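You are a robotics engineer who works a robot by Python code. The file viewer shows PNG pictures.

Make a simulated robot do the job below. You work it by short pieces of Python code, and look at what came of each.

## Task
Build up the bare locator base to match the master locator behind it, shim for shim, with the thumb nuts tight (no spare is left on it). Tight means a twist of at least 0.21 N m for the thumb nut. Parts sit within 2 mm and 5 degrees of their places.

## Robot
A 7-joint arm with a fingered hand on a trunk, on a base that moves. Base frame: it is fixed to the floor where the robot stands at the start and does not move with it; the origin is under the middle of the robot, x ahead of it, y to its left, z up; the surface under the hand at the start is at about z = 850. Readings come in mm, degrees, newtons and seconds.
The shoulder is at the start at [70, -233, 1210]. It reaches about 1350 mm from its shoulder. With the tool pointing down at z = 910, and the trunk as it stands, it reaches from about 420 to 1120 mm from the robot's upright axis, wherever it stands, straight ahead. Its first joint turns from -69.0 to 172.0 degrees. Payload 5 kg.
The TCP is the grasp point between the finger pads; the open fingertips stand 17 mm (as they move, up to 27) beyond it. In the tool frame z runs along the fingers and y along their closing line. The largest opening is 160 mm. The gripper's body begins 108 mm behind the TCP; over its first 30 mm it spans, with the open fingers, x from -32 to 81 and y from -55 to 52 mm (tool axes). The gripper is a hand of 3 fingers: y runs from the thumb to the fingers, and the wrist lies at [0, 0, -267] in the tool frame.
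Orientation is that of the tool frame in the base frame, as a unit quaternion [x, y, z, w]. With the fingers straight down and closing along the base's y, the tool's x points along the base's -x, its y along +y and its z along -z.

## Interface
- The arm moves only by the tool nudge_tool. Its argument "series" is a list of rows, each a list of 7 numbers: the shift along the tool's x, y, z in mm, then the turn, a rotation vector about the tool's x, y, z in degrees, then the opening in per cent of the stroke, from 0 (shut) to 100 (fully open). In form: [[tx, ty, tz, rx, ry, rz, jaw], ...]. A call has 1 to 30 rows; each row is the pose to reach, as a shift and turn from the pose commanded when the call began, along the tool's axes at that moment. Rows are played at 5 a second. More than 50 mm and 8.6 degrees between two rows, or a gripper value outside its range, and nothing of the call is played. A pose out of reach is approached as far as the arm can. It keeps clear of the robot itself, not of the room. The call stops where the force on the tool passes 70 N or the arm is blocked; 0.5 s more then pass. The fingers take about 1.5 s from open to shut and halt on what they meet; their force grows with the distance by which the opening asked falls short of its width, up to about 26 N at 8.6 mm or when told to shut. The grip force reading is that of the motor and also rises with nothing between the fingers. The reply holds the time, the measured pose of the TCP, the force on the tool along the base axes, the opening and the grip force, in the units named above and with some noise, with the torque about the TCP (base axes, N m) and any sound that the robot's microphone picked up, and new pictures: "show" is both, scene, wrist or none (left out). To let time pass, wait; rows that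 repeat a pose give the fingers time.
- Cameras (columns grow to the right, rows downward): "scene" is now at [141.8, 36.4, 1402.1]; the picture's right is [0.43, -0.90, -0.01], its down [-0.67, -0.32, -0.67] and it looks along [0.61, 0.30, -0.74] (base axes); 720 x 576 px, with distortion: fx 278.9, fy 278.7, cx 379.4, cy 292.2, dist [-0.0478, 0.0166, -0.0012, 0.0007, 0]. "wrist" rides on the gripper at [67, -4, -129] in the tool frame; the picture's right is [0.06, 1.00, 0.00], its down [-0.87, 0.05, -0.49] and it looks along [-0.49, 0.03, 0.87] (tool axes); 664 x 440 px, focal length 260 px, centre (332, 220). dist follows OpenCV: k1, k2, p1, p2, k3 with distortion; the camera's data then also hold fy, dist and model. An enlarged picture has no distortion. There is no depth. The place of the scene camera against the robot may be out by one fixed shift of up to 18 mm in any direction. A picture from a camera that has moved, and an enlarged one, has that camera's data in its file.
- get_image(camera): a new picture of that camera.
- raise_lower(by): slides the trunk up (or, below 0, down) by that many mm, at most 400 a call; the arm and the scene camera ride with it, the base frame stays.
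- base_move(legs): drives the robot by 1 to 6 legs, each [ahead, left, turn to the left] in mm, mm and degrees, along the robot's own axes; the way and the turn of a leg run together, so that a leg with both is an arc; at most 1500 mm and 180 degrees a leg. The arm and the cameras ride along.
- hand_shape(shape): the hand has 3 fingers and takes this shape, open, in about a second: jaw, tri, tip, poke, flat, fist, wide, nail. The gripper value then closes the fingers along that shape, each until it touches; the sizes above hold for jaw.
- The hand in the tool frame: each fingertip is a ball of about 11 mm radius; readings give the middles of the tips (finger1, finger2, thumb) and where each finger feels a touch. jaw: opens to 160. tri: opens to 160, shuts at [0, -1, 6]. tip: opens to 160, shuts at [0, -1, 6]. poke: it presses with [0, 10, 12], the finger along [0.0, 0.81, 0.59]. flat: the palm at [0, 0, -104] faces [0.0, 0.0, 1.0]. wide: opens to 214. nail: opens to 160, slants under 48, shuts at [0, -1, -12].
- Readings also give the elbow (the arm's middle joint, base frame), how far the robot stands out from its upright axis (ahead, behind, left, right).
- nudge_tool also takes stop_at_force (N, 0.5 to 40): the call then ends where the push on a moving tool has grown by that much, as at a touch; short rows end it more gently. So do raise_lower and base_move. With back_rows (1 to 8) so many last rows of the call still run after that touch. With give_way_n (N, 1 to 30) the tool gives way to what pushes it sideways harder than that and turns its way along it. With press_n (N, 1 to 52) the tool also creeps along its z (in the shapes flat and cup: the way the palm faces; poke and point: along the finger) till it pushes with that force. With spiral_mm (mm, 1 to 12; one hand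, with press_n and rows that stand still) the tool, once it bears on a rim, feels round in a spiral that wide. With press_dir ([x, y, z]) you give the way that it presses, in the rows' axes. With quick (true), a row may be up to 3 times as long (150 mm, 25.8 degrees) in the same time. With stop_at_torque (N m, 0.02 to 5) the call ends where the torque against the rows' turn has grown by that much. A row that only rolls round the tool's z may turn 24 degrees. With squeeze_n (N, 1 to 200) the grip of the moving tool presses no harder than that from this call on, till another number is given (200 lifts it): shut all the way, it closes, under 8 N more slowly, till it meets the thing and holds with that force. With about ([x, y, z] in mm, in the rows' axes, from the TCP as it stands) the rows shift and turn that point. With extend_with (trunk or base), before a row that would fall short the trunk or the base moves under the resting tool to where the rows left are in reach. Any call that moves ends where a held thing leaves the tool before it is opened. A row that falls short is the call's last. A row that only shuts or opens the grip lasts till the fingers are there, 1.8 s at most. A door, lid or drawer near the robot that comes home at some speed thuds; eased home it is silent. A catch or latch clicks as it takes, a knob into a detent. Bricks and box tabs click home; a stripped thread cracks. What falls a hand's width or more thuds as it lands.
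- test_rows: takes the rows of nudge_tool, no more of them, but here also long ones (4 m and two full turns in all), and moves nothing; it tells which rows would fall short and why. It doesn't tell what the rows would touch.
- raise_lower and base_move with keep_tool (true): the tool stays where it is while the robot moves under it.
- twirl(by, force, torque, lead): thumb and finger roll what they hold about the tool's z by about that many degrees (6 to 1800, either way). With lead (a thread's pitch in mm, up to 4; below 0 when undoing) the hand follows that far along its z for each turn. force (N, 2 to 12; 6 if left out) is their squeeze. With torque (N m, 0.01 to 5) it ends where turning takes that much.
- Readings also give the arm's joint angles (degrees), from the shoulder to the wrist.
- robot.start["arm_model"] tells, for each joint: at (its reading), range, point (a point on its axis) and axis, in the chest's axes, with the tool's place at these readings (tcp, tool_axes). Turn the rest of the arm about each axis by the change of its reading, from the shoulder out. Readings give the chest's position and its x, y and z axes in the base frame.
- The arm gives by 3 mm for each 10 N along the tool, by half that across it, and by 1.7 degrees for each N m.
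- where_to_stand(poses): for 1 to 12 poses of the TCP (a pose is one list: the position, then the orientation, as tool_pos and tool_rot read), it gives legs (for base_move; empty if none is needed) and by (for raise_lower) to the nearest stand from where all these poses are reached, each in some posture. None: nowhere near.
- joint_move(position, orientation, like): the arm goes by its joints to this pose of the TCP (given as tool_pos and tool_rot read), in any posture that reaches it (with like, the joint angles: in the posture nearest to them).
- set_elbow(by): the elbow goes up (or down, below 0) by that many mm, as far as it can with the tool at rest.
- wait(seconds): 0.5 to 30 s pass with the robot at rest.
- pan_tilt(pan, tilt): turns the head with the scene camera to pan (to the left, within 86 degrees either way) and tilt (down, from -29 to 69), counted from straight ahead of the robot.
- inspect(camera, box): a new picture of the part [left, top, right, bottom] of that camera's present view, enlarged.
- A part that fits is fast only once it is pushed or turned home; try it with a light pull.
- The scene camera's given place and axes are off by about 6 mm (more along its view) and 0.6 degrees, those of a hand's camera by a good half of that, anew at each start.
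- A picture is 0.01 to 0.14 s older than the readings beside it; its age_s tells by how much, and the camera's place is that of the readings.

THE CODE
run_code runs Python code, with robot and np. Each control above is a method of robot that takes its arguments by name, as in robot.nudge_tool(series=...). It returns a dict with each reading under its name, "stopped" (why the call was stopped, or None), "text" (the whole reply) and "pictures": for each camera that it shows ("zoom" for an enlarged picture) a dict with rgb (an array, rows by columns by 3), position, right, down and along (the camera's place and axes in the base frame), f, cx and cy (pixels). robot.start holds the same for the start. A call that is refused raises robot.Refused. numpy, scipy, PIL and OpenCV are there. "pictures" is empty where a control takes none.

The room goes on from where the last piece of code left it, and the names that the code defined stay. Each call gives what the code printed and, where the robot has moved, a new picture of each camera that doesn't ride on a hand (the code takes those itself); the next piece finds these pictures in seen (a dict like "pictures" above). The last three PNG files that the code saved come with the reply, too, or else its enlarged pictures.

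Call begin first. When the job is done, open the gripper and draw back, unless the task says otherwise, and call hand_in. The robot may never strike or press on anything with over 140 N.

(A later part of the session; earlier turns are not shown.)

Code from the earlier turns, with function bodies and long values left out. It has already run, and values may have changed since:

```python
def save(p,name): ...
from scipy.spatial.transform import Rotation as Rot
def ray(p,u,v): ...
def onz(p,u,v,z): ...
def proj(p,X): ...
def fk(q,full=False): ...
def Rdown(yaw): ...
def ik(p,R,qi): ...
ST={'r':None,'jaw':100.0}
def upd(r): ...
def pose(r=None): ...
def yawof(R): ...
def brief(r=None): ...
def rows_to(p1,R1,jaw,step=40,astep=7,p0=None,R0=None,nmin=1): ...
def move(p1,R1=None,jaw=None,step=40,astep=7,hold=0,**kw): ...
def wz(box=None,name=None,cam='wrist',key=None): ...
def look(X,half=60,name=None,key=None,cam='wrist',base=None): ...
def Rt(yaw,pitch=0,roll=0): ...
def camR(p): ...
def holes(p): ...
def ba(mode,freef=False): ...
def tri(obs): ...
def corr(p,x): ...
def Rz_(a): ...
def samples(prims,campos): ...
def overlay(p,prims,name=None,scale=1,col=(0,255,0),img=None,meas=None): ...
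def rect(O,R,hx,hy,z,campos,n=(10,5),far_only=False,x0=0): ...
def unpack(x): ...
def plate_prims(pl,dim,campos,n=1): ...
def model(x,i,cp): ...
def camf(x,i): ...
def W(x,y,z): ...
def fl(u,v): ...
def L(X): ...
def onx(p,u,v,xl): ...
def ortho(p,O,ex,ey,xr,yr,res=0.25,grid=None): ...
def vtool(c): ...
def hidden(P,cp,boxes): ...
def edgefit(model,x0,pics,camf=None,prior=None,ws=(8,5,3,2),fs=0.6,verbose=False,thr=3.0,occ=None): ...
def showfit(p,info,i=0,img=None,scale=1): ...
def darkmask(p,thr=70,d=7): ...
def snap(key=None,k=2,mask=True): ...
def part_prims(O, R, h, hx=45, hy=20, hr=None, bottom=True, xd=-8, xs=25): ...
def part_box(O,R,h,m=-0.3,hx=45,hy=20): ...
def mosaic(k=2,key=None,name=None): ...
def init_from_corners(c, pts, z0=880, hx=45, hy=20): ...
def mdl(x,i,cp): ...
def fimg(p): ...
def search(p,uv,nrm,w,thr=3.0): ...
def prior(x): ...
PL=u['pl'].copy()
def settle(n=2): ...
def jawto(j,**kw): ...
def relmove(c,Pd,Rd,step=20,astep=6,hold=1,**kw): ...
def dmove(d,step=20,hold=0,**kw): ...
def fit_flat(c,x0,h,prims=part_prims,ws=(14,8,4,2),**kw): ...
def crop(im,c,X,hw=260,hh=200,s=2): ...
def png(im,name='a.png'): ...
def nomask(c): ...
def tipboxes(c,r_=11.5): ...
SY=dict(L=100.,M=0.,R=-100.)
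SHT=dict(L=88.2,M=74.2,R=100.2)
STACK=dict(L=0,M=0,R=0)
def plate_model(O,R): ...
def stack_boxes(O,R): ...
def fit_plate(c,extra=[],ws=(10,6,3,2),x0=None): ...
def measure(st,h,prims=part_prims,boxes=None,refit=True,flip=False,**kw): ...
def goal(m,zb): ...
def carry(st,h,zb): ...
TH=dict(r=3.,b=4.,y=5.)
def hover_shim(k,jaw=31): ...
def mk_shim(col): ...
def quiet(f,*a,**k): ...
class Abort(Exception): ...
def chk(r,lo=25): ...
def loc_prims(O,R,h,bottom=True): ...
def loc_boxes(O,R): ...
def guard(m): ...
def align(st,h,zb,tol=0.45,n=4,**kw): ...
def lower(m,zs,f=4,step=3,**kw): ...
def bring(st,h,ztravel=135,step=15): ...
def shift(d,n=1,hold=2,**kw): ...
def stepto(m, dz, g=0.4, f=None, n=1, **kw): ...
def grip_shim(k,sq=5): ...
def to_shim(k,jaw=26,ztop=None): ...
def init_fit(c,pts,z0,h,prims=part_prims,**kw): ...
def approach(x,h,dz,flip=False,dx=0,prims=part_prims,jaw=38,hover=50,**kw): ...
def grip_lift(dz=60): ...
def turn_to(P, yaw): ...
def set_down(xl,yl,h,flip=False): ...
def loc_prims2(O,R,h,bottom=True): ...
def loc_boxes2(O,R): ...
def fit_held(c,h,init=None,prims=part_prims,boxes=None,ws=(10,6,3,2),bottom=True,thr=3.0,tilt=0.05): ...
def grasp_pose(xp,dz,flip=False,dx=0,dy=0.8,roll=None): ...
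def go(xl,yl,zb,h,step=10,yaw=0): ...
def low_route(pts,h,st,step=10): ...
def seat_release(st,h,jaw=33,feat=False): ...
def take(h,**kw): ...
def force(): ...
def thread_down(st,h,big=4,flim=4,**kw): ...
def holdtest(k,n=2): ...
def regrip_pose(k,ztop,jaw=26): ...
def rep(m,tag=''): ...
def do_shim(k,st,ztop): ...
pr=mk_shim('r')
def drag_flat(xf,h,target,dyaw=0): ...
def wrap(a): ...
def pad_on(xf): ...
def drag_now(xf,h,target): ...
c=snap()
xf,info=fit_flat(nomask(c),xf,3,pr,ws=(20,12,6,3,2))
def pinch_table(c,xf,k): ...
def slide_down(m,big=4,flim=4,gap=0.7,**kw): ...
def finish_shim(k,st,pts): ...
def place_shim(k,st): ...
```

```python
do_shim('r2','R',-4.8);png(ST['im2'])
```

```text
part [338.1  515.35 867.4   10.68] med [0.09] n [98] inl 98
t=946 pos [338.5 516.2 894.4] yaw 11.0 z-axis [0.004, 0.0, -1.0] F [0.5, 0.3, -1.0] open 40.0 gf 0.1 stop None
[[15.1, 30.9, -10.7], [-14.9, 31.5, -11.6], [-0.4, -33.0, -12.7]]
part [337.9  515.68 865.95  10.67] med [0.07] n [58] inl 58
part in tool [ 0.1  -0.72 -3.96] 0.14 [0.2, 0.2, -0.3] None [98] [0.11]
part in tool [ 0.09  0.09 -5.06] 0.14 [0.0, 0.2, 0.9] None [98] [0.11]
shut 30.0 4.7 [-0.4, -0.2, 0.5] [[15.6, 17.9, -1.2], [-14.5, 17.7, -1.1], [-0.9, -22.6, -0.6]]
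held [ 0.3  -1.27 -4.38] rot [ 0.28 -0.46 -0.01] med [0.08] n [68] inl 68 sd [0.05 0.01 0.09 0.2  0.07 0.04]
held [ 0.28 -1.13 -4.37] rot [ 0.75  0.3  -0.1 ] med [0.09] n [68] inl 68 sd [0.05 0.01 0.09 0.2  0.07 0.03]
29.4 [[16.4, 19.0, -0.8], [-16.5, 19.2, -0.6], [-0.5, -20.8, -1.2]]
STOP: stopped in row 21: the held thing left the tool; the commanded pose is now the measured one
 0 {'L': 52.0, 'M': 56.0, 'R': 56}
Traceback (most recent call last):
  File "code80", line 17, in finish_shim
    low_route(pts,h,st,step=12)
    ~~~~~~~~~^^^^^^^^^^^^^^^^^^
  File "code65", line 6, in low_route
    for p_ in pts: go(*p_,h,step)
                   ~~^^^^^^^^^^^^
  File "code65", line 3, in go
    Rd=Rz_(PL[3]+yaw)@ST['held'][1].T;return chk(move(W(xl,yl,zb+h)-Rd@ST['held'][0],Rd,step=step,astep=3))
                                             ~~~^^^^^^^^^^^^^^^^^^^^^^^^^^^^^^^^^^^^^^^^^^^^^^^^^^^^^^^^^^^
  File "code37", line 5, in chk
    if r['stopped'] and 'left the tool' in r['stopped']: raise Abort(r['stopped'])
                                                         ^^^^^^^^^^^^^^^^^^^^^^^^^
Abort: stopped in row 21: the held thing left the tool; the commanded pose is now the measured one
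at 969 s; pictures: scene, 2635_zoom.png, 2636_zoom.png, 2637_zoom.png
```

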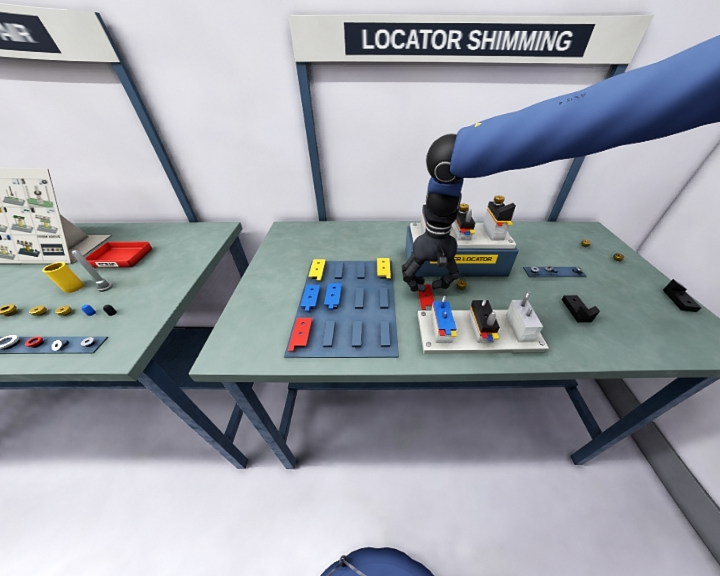

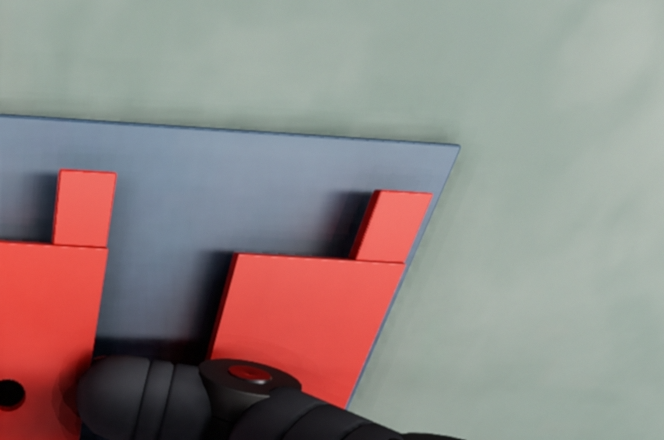

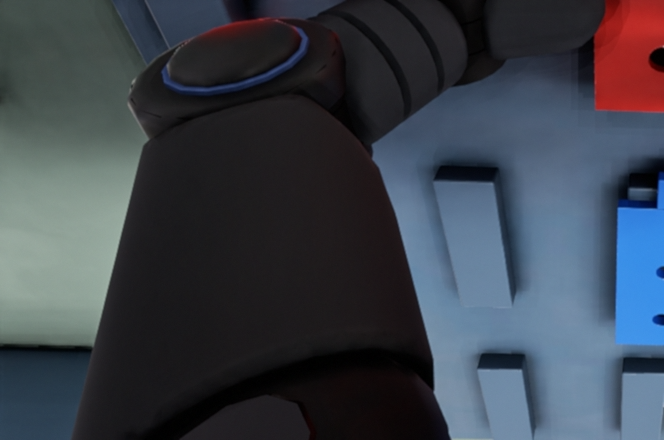

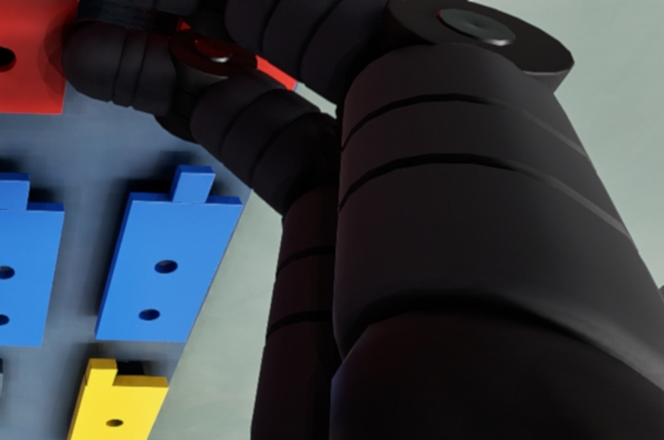

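```python
p=L(pose()[0]);print(p);dmove([0,0,40],step=15);jawto(30);move(W(140,115,60),Rt(10.6),hold=2);c=snap();png(c['rgb'])
```

```text
[141.33 113.67   9.46]
at 973 s; pictures: scene, a.png
```

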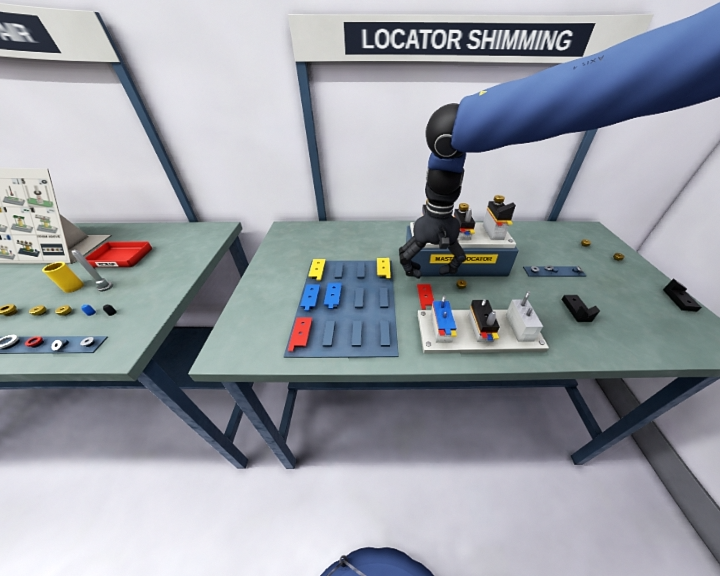

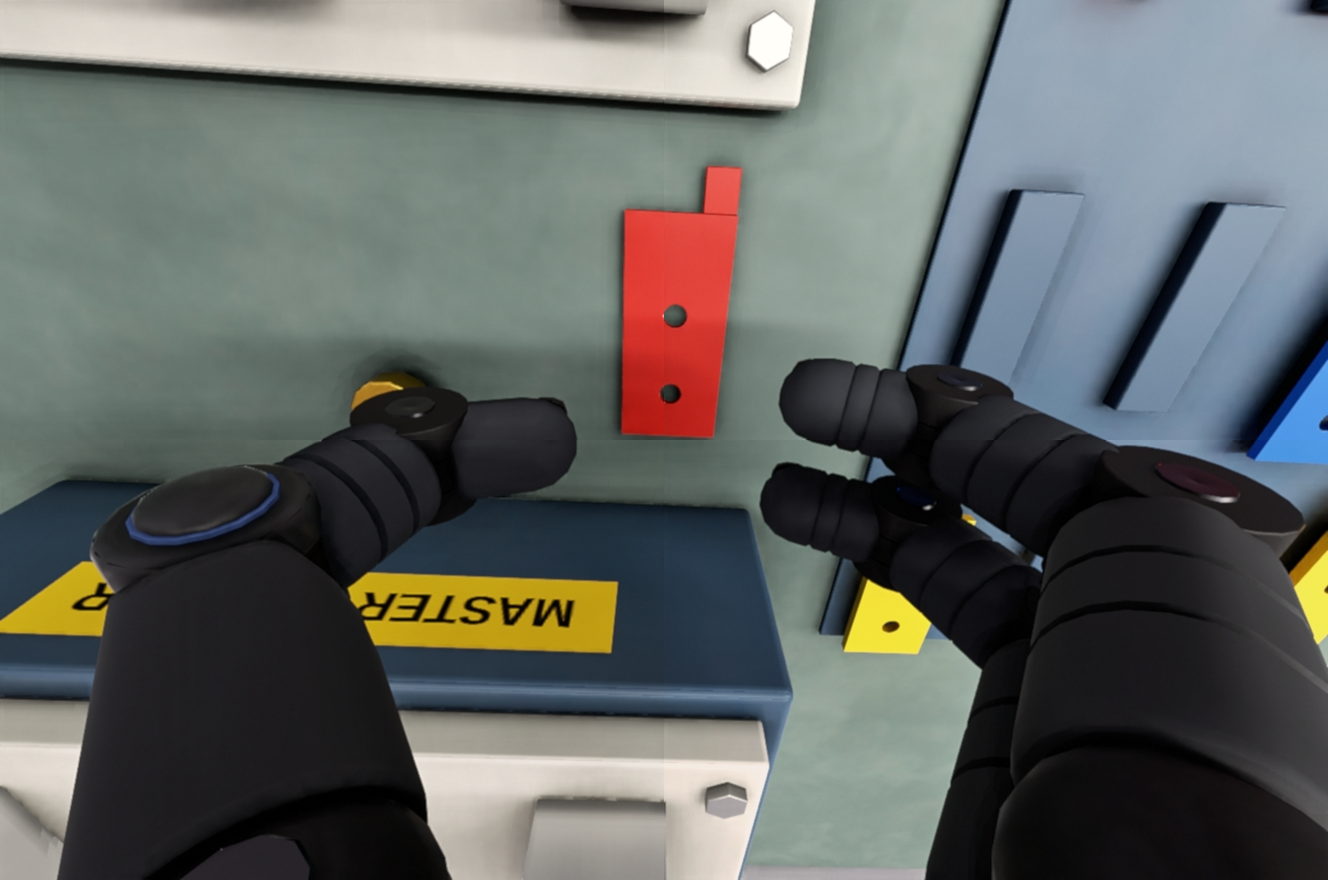

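```python
xf=init_fit(c,[(625,210),(621,434),(714,437),(737,215),(675,316),(670,393)],854,3,pr);xf[3]=wrap(xf[3])
o=pinch_table(c,xf,'r2');print(o)
ST['log']=[]
try: finish_shim('r2','R',[(140,100,10),(140,-100,10)]);png(ST['im2'])
finally: print('\n'.join(ST['log'][:2]+ST['log'][-4:]),len(ST['log']),STACK)
```

```text
local [142.13 116.98 -11.03] yaw 0.2 height 5.0 [0.11] [98]
part [532.04 283.9  856.08  10.93] med [0.14] n [98] inl 97
[[13.0, 28.8, -1.1], None, [-0.6, -33.9, 0.0]] [0.08, -0.32, 1.62]
part [530.71 284.86 854.48  10.86] med [0.13] n [62] inl 62
in tool [-0.58 -0.2  -5.65]
32.2 [[16.9, 18.5, -3.1], [-15.3, 19.3, -3.8], [-0.8, -22.7, -2.2]]
held [-0.75 -0.67 -5.87] rot [ 0.4  -0.43 -0.07] med [0.07] n [69] inl 68 sd [0.05 0.01 0.09 0.19 0.07 0.03]
held [-0.76 -0.68 -5.87] rot [ 0.45 -0.41 -0.07] med [0.07] n [69] inl 68 sd [0.05 0.01 0.09 0.19 0.07 0.03]
held [-0.76 -0.68 -5.87] rot [ 0.45 -0.41 -0.07] med [0.07] n [69] inl 69 sd [0.05 0.01 0.09 0.19 0.07 0.03]
[np.float64(0.007579166606245457), np.float64(0.0032809320478782334)]
start z 106.3 stud [1.78 0.41] dowel [1.78 0.47] rot [-1.04  0.11 -0.09] F [-0.3, 0.9, 0.0] held [-0.9  -0.43 -4.82]
step -1.61057 z 104.1 stud [-0.3  -0.16] dowel [-0.3  -0.13] rot [-0.02 -0.33 -0.06] F [-0.5, 0.2, -1.0] held [-0.88 -0.43 -4.87]
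step -4 z 71.0 stud [-0.1   0.46] dowel [-0.1   0.35] rot [0.91 0.42 0.2 ] F [0.6, 0.3, -0.9] held [-0.68 -1.13 -5.11]
step -4 z 72.5 stud [0.13 0.39] dowel [0.13 0.24] rot [0.85 0.03 0.25] F [0.1, -0.4, -0.3] held [-0.56 -1.07 -5.27]
step -4 z 62.5 stud [ 0.49 -0.35] dowel [ 0.49 -0.54] rot [-0.13 -0.25  0.33] F [-1.0, -0.6, -0.6] held [-0.45 -1.18 -5.06]
step -4 z 58.4 stud [-0.64 -0.29] dowel [-0.64 -0.19] rot [ 0.4   0.03 -0.18] F [0.8, 0.2, -0.7] held [-0.51 -1.05 -4.92] 20 {'L': 52.0, 'M': 56.0, 'R': 59.0}
at 1018 s; pictures: scene, a.png
```

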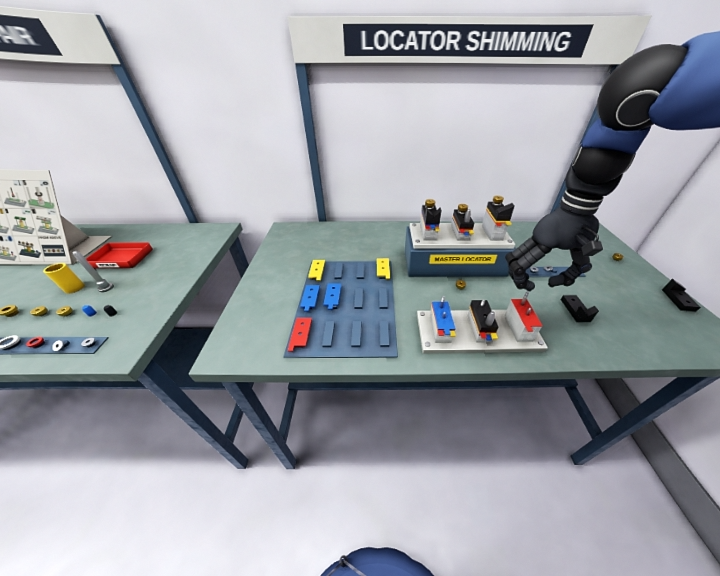

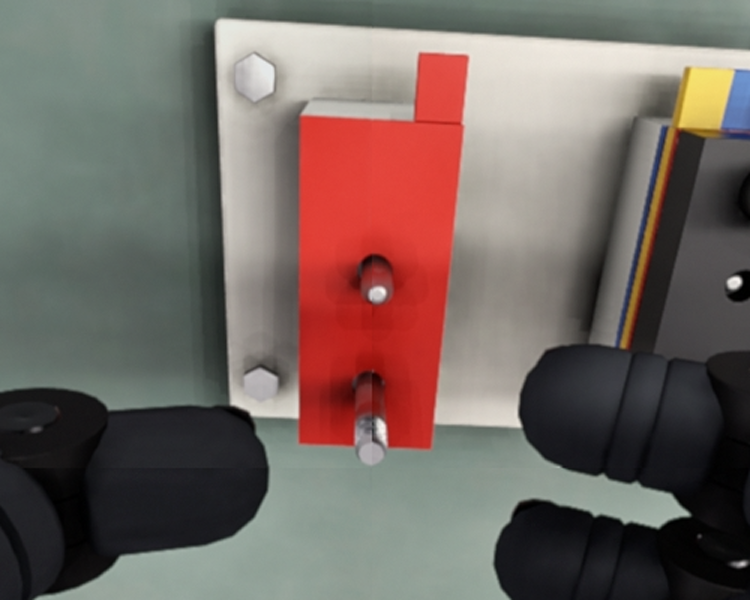

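```python
do_shim('y1','R',-6.0);png(ST['im2'])
```

```text
part [582.   631.42 869.88  10.73] med [0.07] n [98] inl 98
t=1024 pos [579.4 630.7 897.9] yaw 10.7 z-axis [0.002, -0.002, -1.0] F [-0.7, -0.4, -0.4] open 40.1 gf 0.0 stop None
[[15.0, 30.5, -12.5], [-15.2, 31.0, -11.5], [-0.5, -33.2, -12.7]]
part [581.43 632.8  869.32  10.65] med [0.07] n [53] inl 53
part in tool [ 1.47 -0.69 -5.73] -0.09 [0.7, -0.8, -0.4] None [98] [0.09]
shut 31.4 4.5 [-0.4, -0.3, 0.3] [[16.6, 18.5, -2.2], [-15.0, 18.5, -2.4], [0.9, -20.6, -2.4]]
held [ 1.67 -0.64 -5.44] rot [ 0.56 -0.03 -0.02] med [0.05] n [69] inl 69 sd [0.05 0.01 0.08 0.19 0.07 0.03]
held [ 1.65 -0.48 -5.13] rot [ 1.03 -0.73 -0.01] med [0.08] n [69] inl 68 sd [0.05 0.01 0.09 0.2  0.07 0.04]
31.0 [[15.7, 18.4, -2.1], [-13.4, 19.2, -1.2], [-0.7, -21.1, -1.7]]
held [ 1.66 -0.67 -5.06] rot [ 0.63 -0.98  0.02] med [0.06] n [69] inl 68 sd [0.05 0.01 0.08 0.2  0.07 0.04]
step -4 z 92.0 stud [0.07 0.11] dowel [0.07 0.12] rot [-0.16  0.19 -0.03] F [0.7, -0.3, 0.2] held [ 1.58 -0.9  -4.74]
step -3.34878 z 89.1 stud [0.14 0.77] dowel [0.14 0.79] rot [-0.06 -0.35 -0.04] F [0.7, -0.6, -0.4] held [ 1.6  -0.92 -4.78]
step -1.5 z 88.1 stud [-0.28  0.17] dowel [-0.28  0.18] rot [-0.06 -0.34 -0.02] F [-0.1, -0.4, -1.0] held [ 1.59 -0.92 -4.74]
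step -1.5 z 86.7 stud [-0.41 -0.73] dowel [-0.4  -0.73] rot [ 0.43 -0.78  0.01] F [-0.2, 0.1, 0.0] held [ 1.67 -0.92 -4.77]
step -1.5 z 82.7 stud [ 0.13 -0.78] dowel [ 0.68 -0.43] rot [ -1.69 -10.45  -0.75] F [0.4, 0.3, -0.2] held [ 1.67 -0.58 -2.27] 14 {'L': 52.0, 'M': 56.0, 'R': 59.0}
Traceback (most recent call last):
  File "code70", line 13, in thread_down
    return slide_down(m,big,flim,**kw)
  File "code80", line 9, in slide_down
    m=stepto(m,-min(dz,m['z']-STACK[st]-gap),n=2 if dz>2 else 1,**kw)
  File "code49", line 9, in stepto
    m=quiet(measure,m['st'],m['h'],**kw);m['stopped']=r['stopped'];ST['m']=m;rep(m,'step %g%s'%(dz,' STOPPED' if r['stopped'] else ''));guard(m)
                                                                                                                                        ~~~~~^^^
  File "code47", line 5, in guard
    if np.linalg.norm(t-t0)>2.5 or da>4: raise Abort('part moved in hand %s %.1f deg'%(t-t0,da))
                                         ^^^^^^^^^^^^^^^^^^^^^^^^^^^^^^^^^^^^^^^^^^^^^^^^^^^^^^^
Abort: part moved in hand [0.02 0.1  2.79] 10.4 deg
at 1070 s; pictures: scene, 2950_zoom.png, 2951_zoom.png, 2952_zoom.png
```

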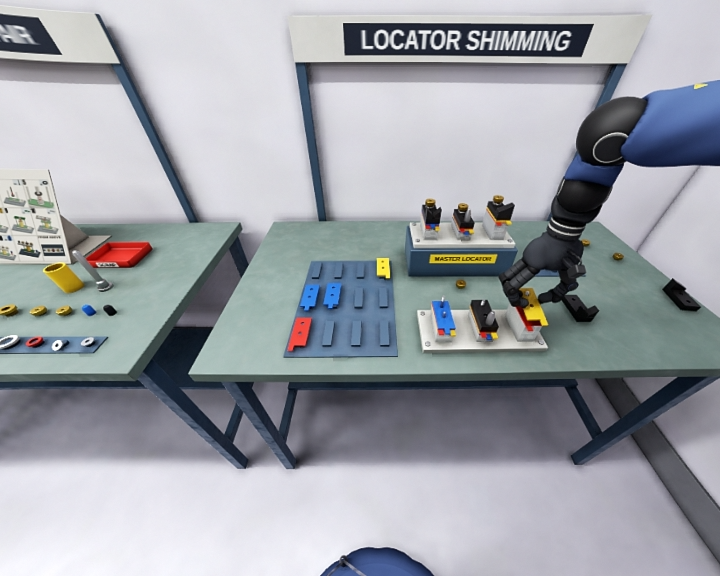

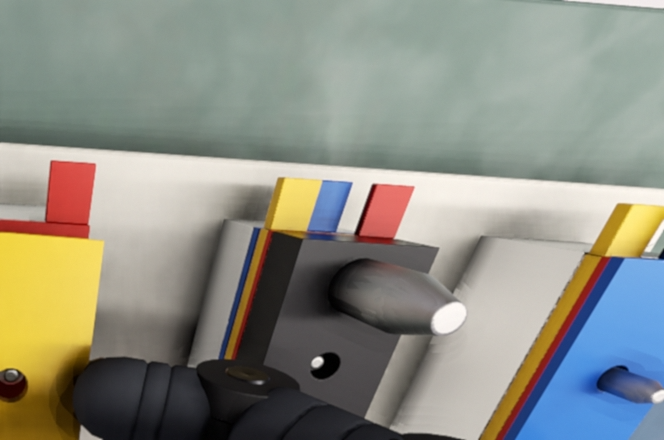

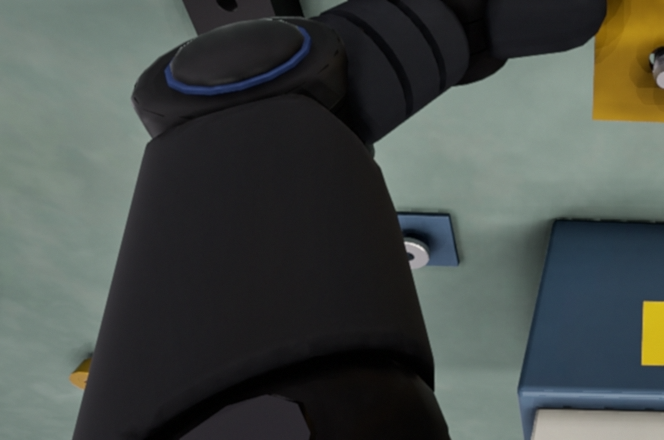

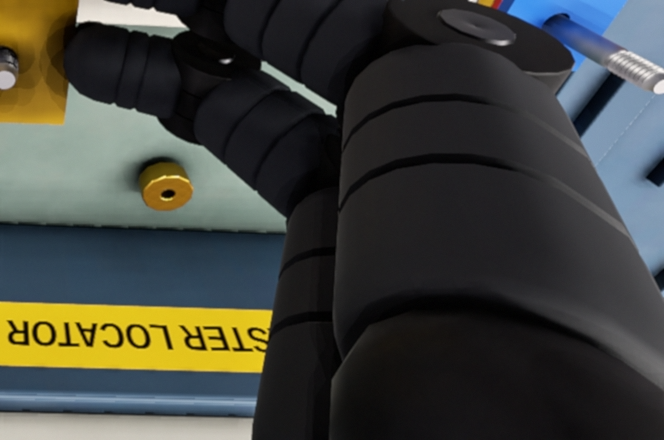

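```python
r=ST['r'];print(r['opening'],r['gripper_force'],r['fingertips'],r.get('touch'))
m=ST['m'];print(m['sb'],m['db']);png(crop(ST['im'],m['c'],m['O'],250,240,1.8),'a.png')
s0=wz(cam='scene');u_,v_=533,305;z=wz([u_-50,v_-40,u_+50,v_+40],'b.png',cam='scene')
```

```text
30.5 5.2 [[16.0, 23.7, -12.2], [-15.1, 24.6, -12.4], [0.5, -29.1, -13.4]] [None, [-11.8, 19.2, -2.6], [-7.5, -20.7, -0.5]]
[25.13 -0.78 87.35] [-7.32 -0.43 81.36]
at 1070 s; pictures: a.png, b.png
```

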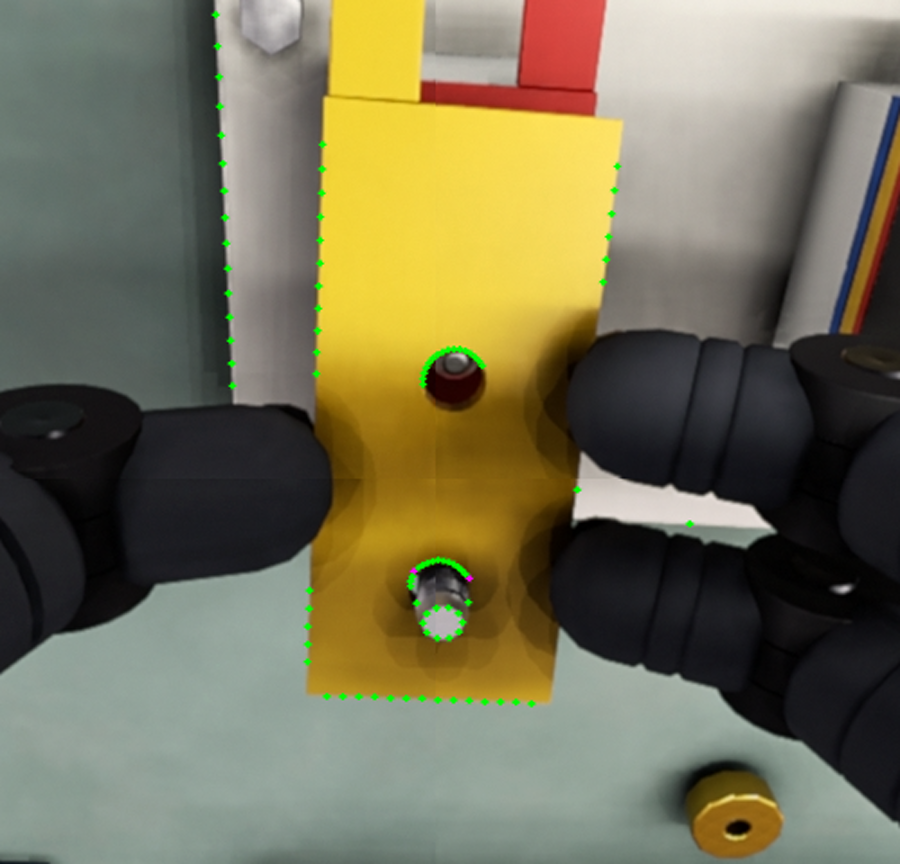

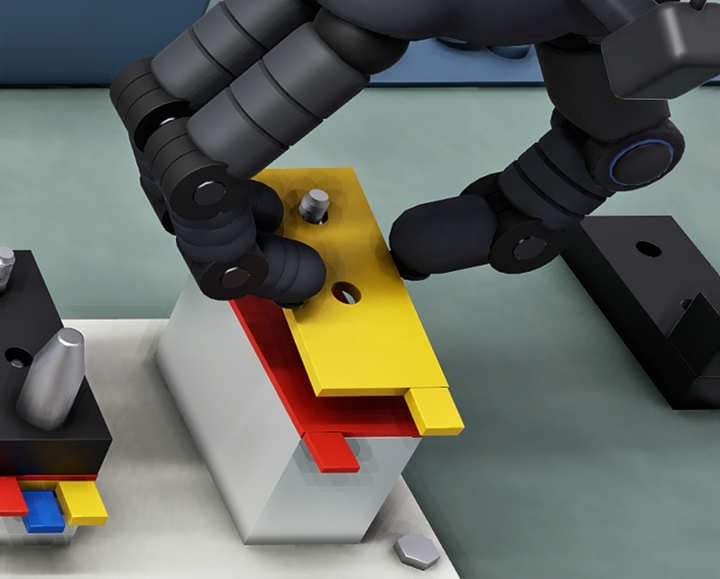

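```python
kwy=dict(prims=mk_shim('y'));ST['log']=[]
def guard(m):
    chk(ST['r'])
    t,Q=ST['held'];t0,Q0=ST['held0'];da=np.degrees(Rot.from_matrix(Q@Q0.T).magnitude())
    if np.linalg.norm(t-t0)>2.5 or da>5: raise Abort('part moved in hand %s %.1f deg'%(t-t0,da))
    return m
try:
    for g in (0.35,0.5,0.9):
        ST['held0']=ST['held'];m=stepto(m,25*np.sin(np.radians(-m['rv'][1]*g))+0.2,g=g,n=2,**kwy)
finally: print('\n'.join(ST['log']),ST['r'].get('touch'));m=ST['m'];png(crop(ST['im'],m['c'],m['O'],250,240,1.5),'a.png')
```

```text
step 1.79418 z 84.0 stud [ 0.01 -0.88] dowel [ 0.37 -0.38] rot [-1.82 -8.45 -1.  ] F [-0.2, 0.4, 0.1] held [ 1.42 -0.42 -1.64]
step 2.04132 z 86.3 stud [ 0.35 -0.04] dowel [0.51 0.49] rot [-1.01 -5.56 -0.97] F [0.2, -0.3, -0.8] held [ 1.5  -0.33 -1.17]
step 2.38072 z 88.1 stud [-0.49  0.31] dowel [-0.48  0.54] rot [ 0.03 -1.16 -0.41] F [0.0, -0.1, -0.6] held [ 1.52 -0.27 -1.  ] [None, [-10.9, 18.6, -1.7], [-7.0, -20.3, -1.3]]
at 1072 s; pictures: scene, a.png
```

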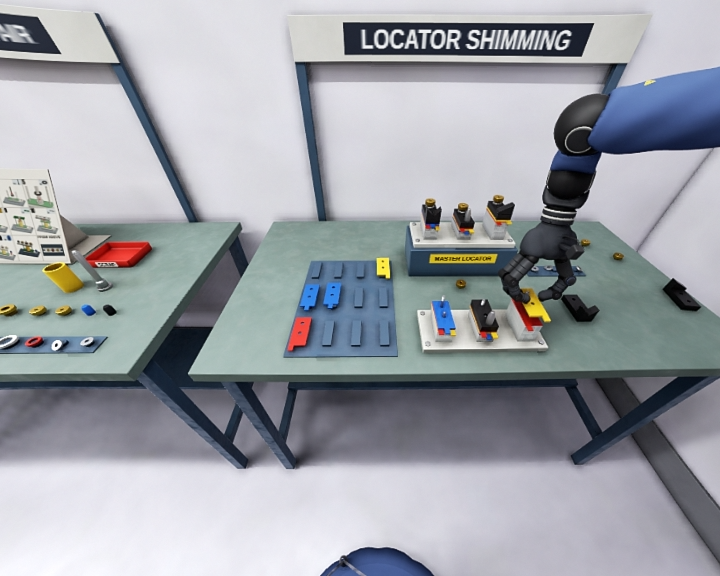

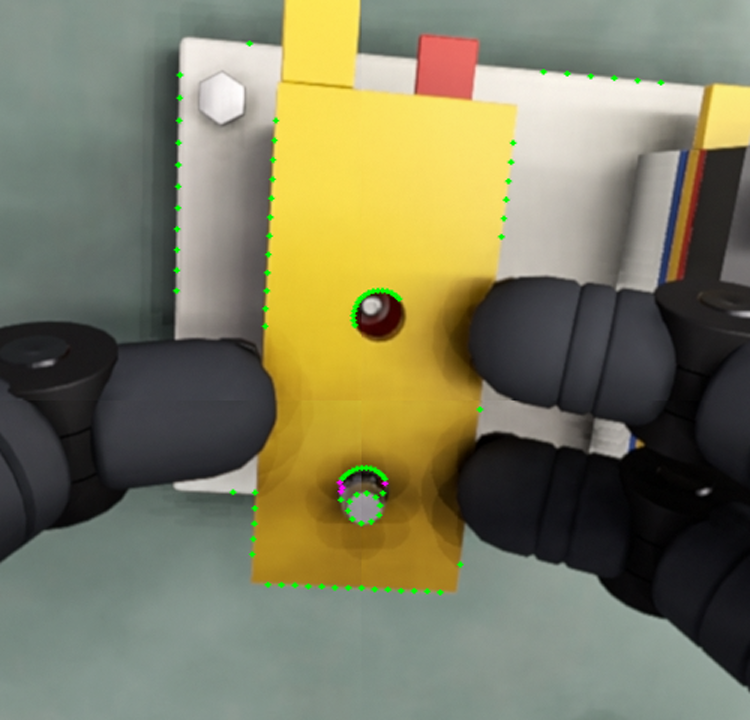

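```python
ST['log']=[]
try:
    for i in range(25):
        ST['held0']=ST['held']
        if m['z']<STACK['R']+3.5: break
        m=stepto(m,-1.0 if m['z']>83.5 else -min(3.5,m['z']-STACK['R']-2.5),**kwy)
        if np.linalg.norm(force())>4: break
finally: print('\n'.join(ST['log']),ST['r'].get('touch'));m=ST['m'];png(crop(ST['im'],m['c'],m['O'],250,240,1.5),'a.png')
```

```text
step -1 z 87.4 stud [-0.27  0.76] dowel [-0.27  0.99] rot [ 0.12 -0.83 -0.39] F [0.7, -0.6, -1.0] held [ 1.57 -0.29 -1.02]
step -1 z 86.6 stud [-0.32 -0.22] dowel [-0.32 -0.3 ] rot [ 0.13 -0.67  0.14] F [-0.2, -0.5, -0.6] held [ 1.54 -0.28 -0.99]
step -1 z 85.9 stud [-0.19 -0.47] dowel [-0.19 -0.53] rot [-0.42 -0.03  0.1 ] F [0.3, -1.3, -1.7] held [ 1.54 -0.28 -1.03]
step -1 z 84.2 stud [0.42 0.24] dowel [0.42 0.47] rot [ 0.29 -0.3  -0.4 ] F [0.3, 0.0, -0.5] held [ 1.59 -0.23 -0.83]
step -1 z 83.6 stud [0.38 0.08] dowel [0.38 0.31] rot [ 0.21 -0.29 -0.4 ] F [0.2, -0.1, -0.7] held [ 1.6  -0.23 -0.86]
step -1 z 82.6 stud [-0.18  0.05] dowel [-0.18  0.28] rot [ 0.25 -0.31 -0.39] F [-0.5, 0.0, -0.4] held [ 1.6  -0.23 -0.87]
step -3.5 z 79.0 stud [-0.14  0.19] dowel [-0.14  0.14] rot [-0.17 -0.27  0.09] F [0.0, -0.3, -0.5] held [ 1.59 -0.24 -0.84]
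step -3.5 z 74.8 stud [0.07 0.01] dowel [ 0.07 -0.14] rot [-0.71 -0.22  0.26] F [-0.6, 0.1, -0.2] held [ 1.59 -0.06 -0.85]
step -3.5 z 69.9 stud [0.14 0.44] dowel [0.21 0.51] rot [-1.58 -3.78 -0.18] F [0.2, -2.4, -0.4] held [ 1.2  -0.09  0.64]
step -3.5 z 66.3 stud [0.28 0.39] dowel [0.4 0.4] rot [-2.46 -4.74 -0.11] F [-0.2, 0.2, -1.2] held [1.19 0.34 0.99]
step -3.5 z 63.3 stud [0.36 0.55] dowel [0.36 0.54] rot [-1.15 -0.82 -0.  ] F [-1.0, -0.1, -1.0] held [1.5  0.38 0.51]
step -1.81064 z 61.2 stud [0.03 0.37] dowel [0.05 0.65] rot [-0.26 -2.18 -0.49] F [-0.4, -0.4, -1.1] held [1.22 0.25 0.9 ] [None, [-11.9, 18.8, -2.1], [-6.7, -21.1, -0.4]]
at 1079 s; pictures: scene, a.png
```

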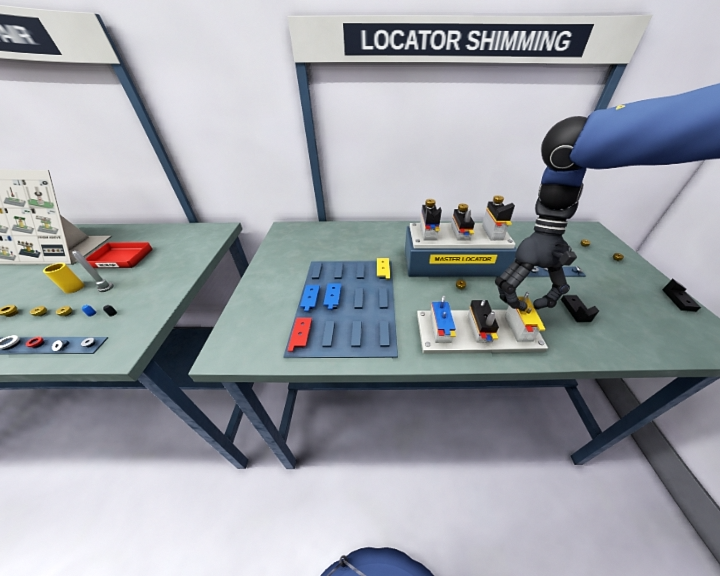

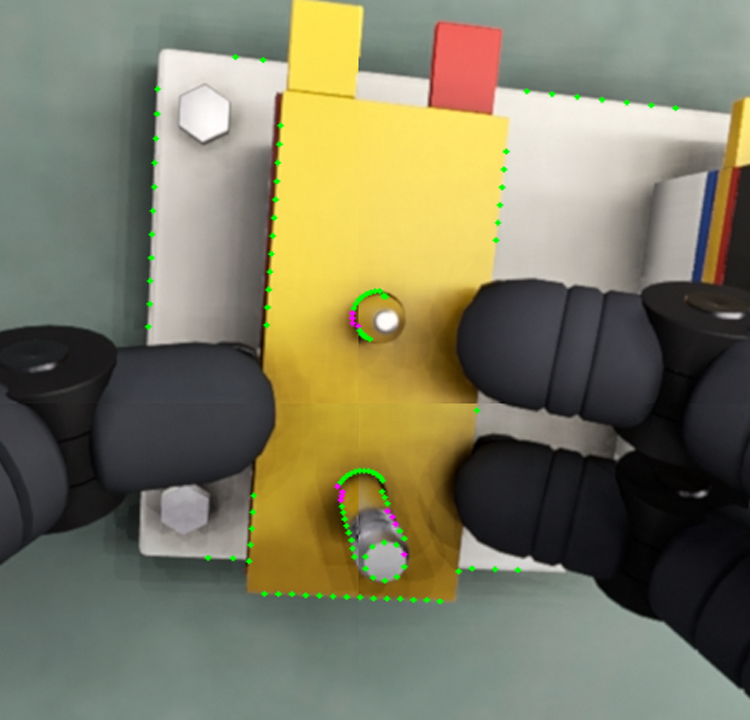

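```python
jawto(26);shift([0,0,30],n=6,hold=0,stop_at_force=5);shift([0,0,55],n=4,hold=0);STACK['R']=64
move(W(0,-100,150),Rt(10.6),hold=1);c=snap();png(crop(c['rgb'],c,W(0,-50,60),380,220,1.3),'a.png')
upd(robot.hand_shape(shape='jaw'));ST['jaw']=100;ST['roll']=-1.3
r=upd(robot.base_move(legs=[[0,-200,0]]));print(r['stopped'],r['robot x, y, heading'],L(pose()[0]))
xv=np.r_[W(73.3,-298.2,2.5),PL[3]+0.6]
xv=approach(xv,18,-1.0,dx=-4,prims=loc_prims,jaw=36,hover=70,thr=1.5);png(ST['im'],'b.png');print(ST['r']['joint angles'])
```

```text
None [-223.2, 85.9, 9.8] [  -3.72 -303.83  150.16]
part [ 540.25 -137.    869.46   10.51] med [0.29] n [97] inl 78
part [ 539.51 -137.4   869.79   10.79] med [0.32] n [85] inl 65
STOP: stopped in row 3: the force on the tool changed by as much as was asked; the commanded pose now lies on the row's line, as far along as the tool got
part [ 541.11 -137.27  870.81   10.7 ] med [0.32] n [84] inl 60
part in tool [-4.54  1.8   0.14] 0.04 [0.8, -0.4, -0.2]
[117.7, 50.2, -126.3, 111.2, -69.5, 11.3, 56.4]
at 1095 s; pictures: scene, a.png, b.png
```

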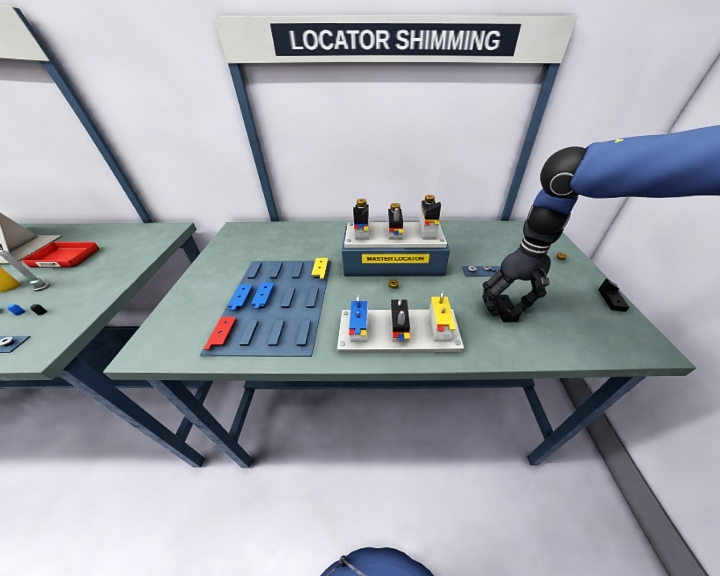

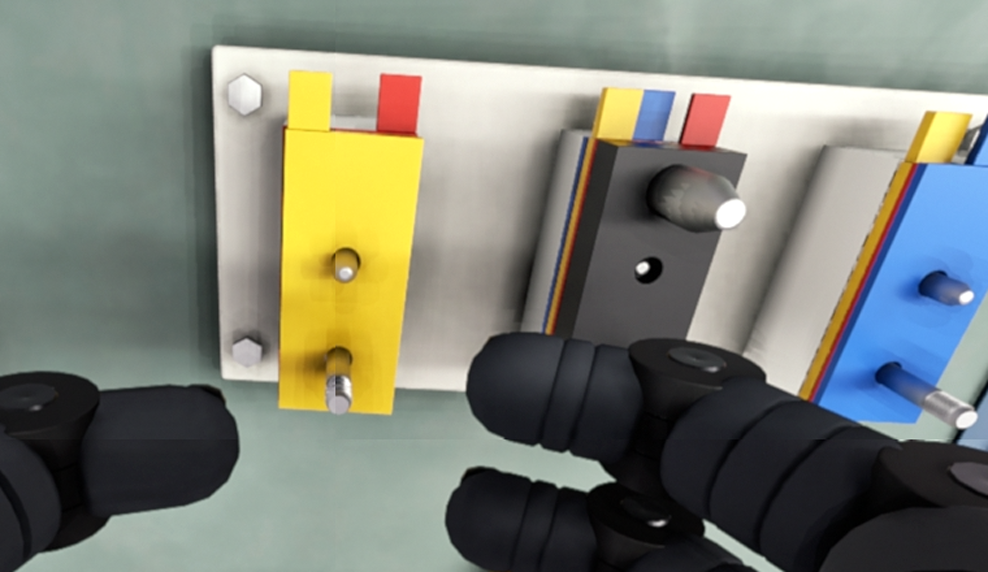

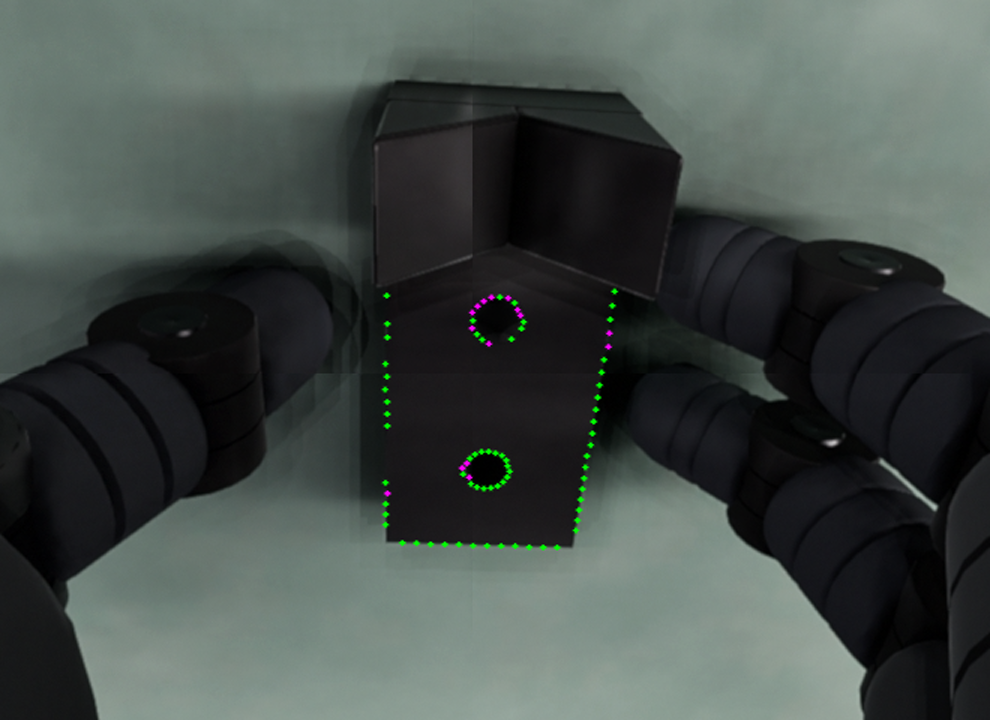

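```python
def loc_prims3(O,R,h,bottom=True):
    C=lambda x,y,z=0:O+R@np.array([x,y,z],float)
    pr=[('seg',C(-12,-20),C(45,-20),20),('seg',C(-12,20),C(45,20),20),('seg',C(45,-20),C(45,20),16),('seg',C(-45,-20,-h),C(-45,20,-h),16),('seg',C(-45,-20,-h),C(-45,-20,0),6),('seg',C(-45,20,-h),C(-45,20,0),6)]
    for x_ in (-8,25): pr.append(('circ',C(x_,0),R[:,2],4.72,20 if x_>0 else 10,180))
    return pr
kwv=dict(prims=loc_prims3,boxes=loc_boxes2,thr=1.5)
take(18,**kwv);png(ST['im'],'a.png');ST['log']=[]
try:
    low_route([(135,-298,11),(135,100,11)],18,'L')
    m=thread_down('L',18,tilt=2.5,flim=5,**kwv);png(ST['im'],'b.png')
    seat_release('L',18,feat=True);png(ST['im2'],'c.png')
finally: print('\n'.join(ST['log']))
```

```text
grip 35.9 26.3 [[14.9, 21.1, 5.4], [-15.7, 20.2, 5.7], [-0.4, -19.4, 4.5]]
held [-4.31  1.56 -0.36] rot [ 1.34 -0.13  0.09] med [0.22] n [97] inl 81 sd [0.02 0.02 0.07 0.15 0.1  0.04]
weight [-0.42 -0.23 -5.31]
seat [-0.2, -0.7, -4.8] True
start z 94.7 stud [ 0.4  -0.29] dowel [ 0.4  -0.37] rot [ 0.25 -0.22  0.14] F [0.1, 0.5, -5.4] held [-4.34  0.82 -0.03]
step -1.95149 z 91.3 stud [ 0.53 -0.01] dowel [ 0.53 -0.1 ] rot [ 0.29 -0.4   0.16] F [0.4, 0.1, -5.5] held [-4.32  0.8   0.03]
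step -0.610271 z 92.0 stud [-0.3  -0.21] dowel [-0.3  -0.18] rot [ 0.02  0.06 -0.05] F [0.3, 0.2, -5.4] held [-4.36  0.91  0.17]
step -1.2 z 91.1 stud [ 0.02 -0.56] dowel [ 0.02 -0.52] rot [ 0.32 -0.17 -0.07] F [-0.6, -0.1, -6.8] held [-4.37  0.91  0.21]
step -1.3 z 89.7 stud [ 0.22 -0.53] dowel [ 0.22 -0.47] rot [ 0.37 -0.23 -0.11] F [0.2, 0.3, -6.6] held [-4.37  0.92  0.24]
step -1.3 z 87.9 stud [0.15 0.26] dowel [0.15 0.29] rot [-0.02 -0.3  -0.04] F [0.0, -0.6, -6.6] held [-4.37  0.9   0.24]
step -1.3 z 86.7 stud [0.23 0.19] dowel [0.23 0.23] rot [-0.11 -0.3  -0.07] F [-0.4, -0.3, -6.4] held [-4.37  0.91  0.22]
step -1.3 z 85.7 stud [0.05 0.32] dowel [0.05 0.34] rot [-0.01  0.23 -0.03] F [-0.2, 0.2, -5.3] held [-4.36  0.88  0.21]
step -1.3 z 84.8 stud [0.26 0.15] dowel [0.26 0.17] rot [ 0.    0.35 -0.03] F [0.2, -0.5, -5.8] held [-4.35  0.93  0.16]
step -4 z 80.0 stud [-0.09  0.29] dowel [-0.09  0.33] rot [-0.05 -0.18 -0.07] F [-0.3, -0.4, -5.5] held [-4.35  0.95  0.17]
step -3.26395 z 76.8 stud [ 0.08 -0.41] dowel [ 0.08 -0.38] rot [ 0.   -0.13 -0.05] F [-0.7, 0.0, -5.0] held [-4.34  0.95  0.14]
step -1.5 z 75.8 stud [ 0.39 -0.26] dowel [ 0.39 -0.22] rot [ 0.03 -0.1  -0.05] F [1.2, -0.5, -4.8] held [-4.35  0.95  0.14]
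step -1.5 z 74.4 stud [ 0.48 -0.31] dowel [ 0.48 -0.27] rot [ 0.05 -0.11 -0.06] F [0.3, 0.2, -6.5] held [-4.33  0.95  0.18]
step -1.5 z 71.9 stud [ 0.5  -0.02] dowel [0.5  0.02] rot [-0.06 -0.2  -0.07] F [0.2, 0.8, -5.9] held [-4.34  0.96  0.18]
step -4 z 67.9 stud [-0.26  0.31] dowel [-0.26  0.16] rot [0.04 0.18 0.26] F [-0.1, 0.4, -5.6] held [-4.32  0.95  0.11]
step -4 z 64.2 stud [-0.31  0.49] dowel [-0.31  0.33] rot [0.02 0.27 0.29] F [0.8, -0.1, -6.5] held [-4.36  0.95  0.09]
step -4 z 60.4 stud [-0.27  0.66] dowel [-0.27  0.47] rot [0.06 0.17 0.33] F [0.5, -0.2, -5.8] held [-4.34  0.92  0.2 ]
step -4 z 56.4 stud [-0.01  0.58] dowel [-0.01  0.64] rot [ 0.09  0.26 -0.11] F [0.4, -0.5, -6.0] held [-4.35  0.89  0.21]
step -3.18748 z 52.6 stud [ 0.24 -0.22] dowel [ 0.24 -0.14] rot [ 0.15  0.1  -0.15] F [-0.5, -0.1, -5.1] held [-4.45  0.91  0.34]
at 1132 s; pictures: scene, a.png, b.png, c.png
```

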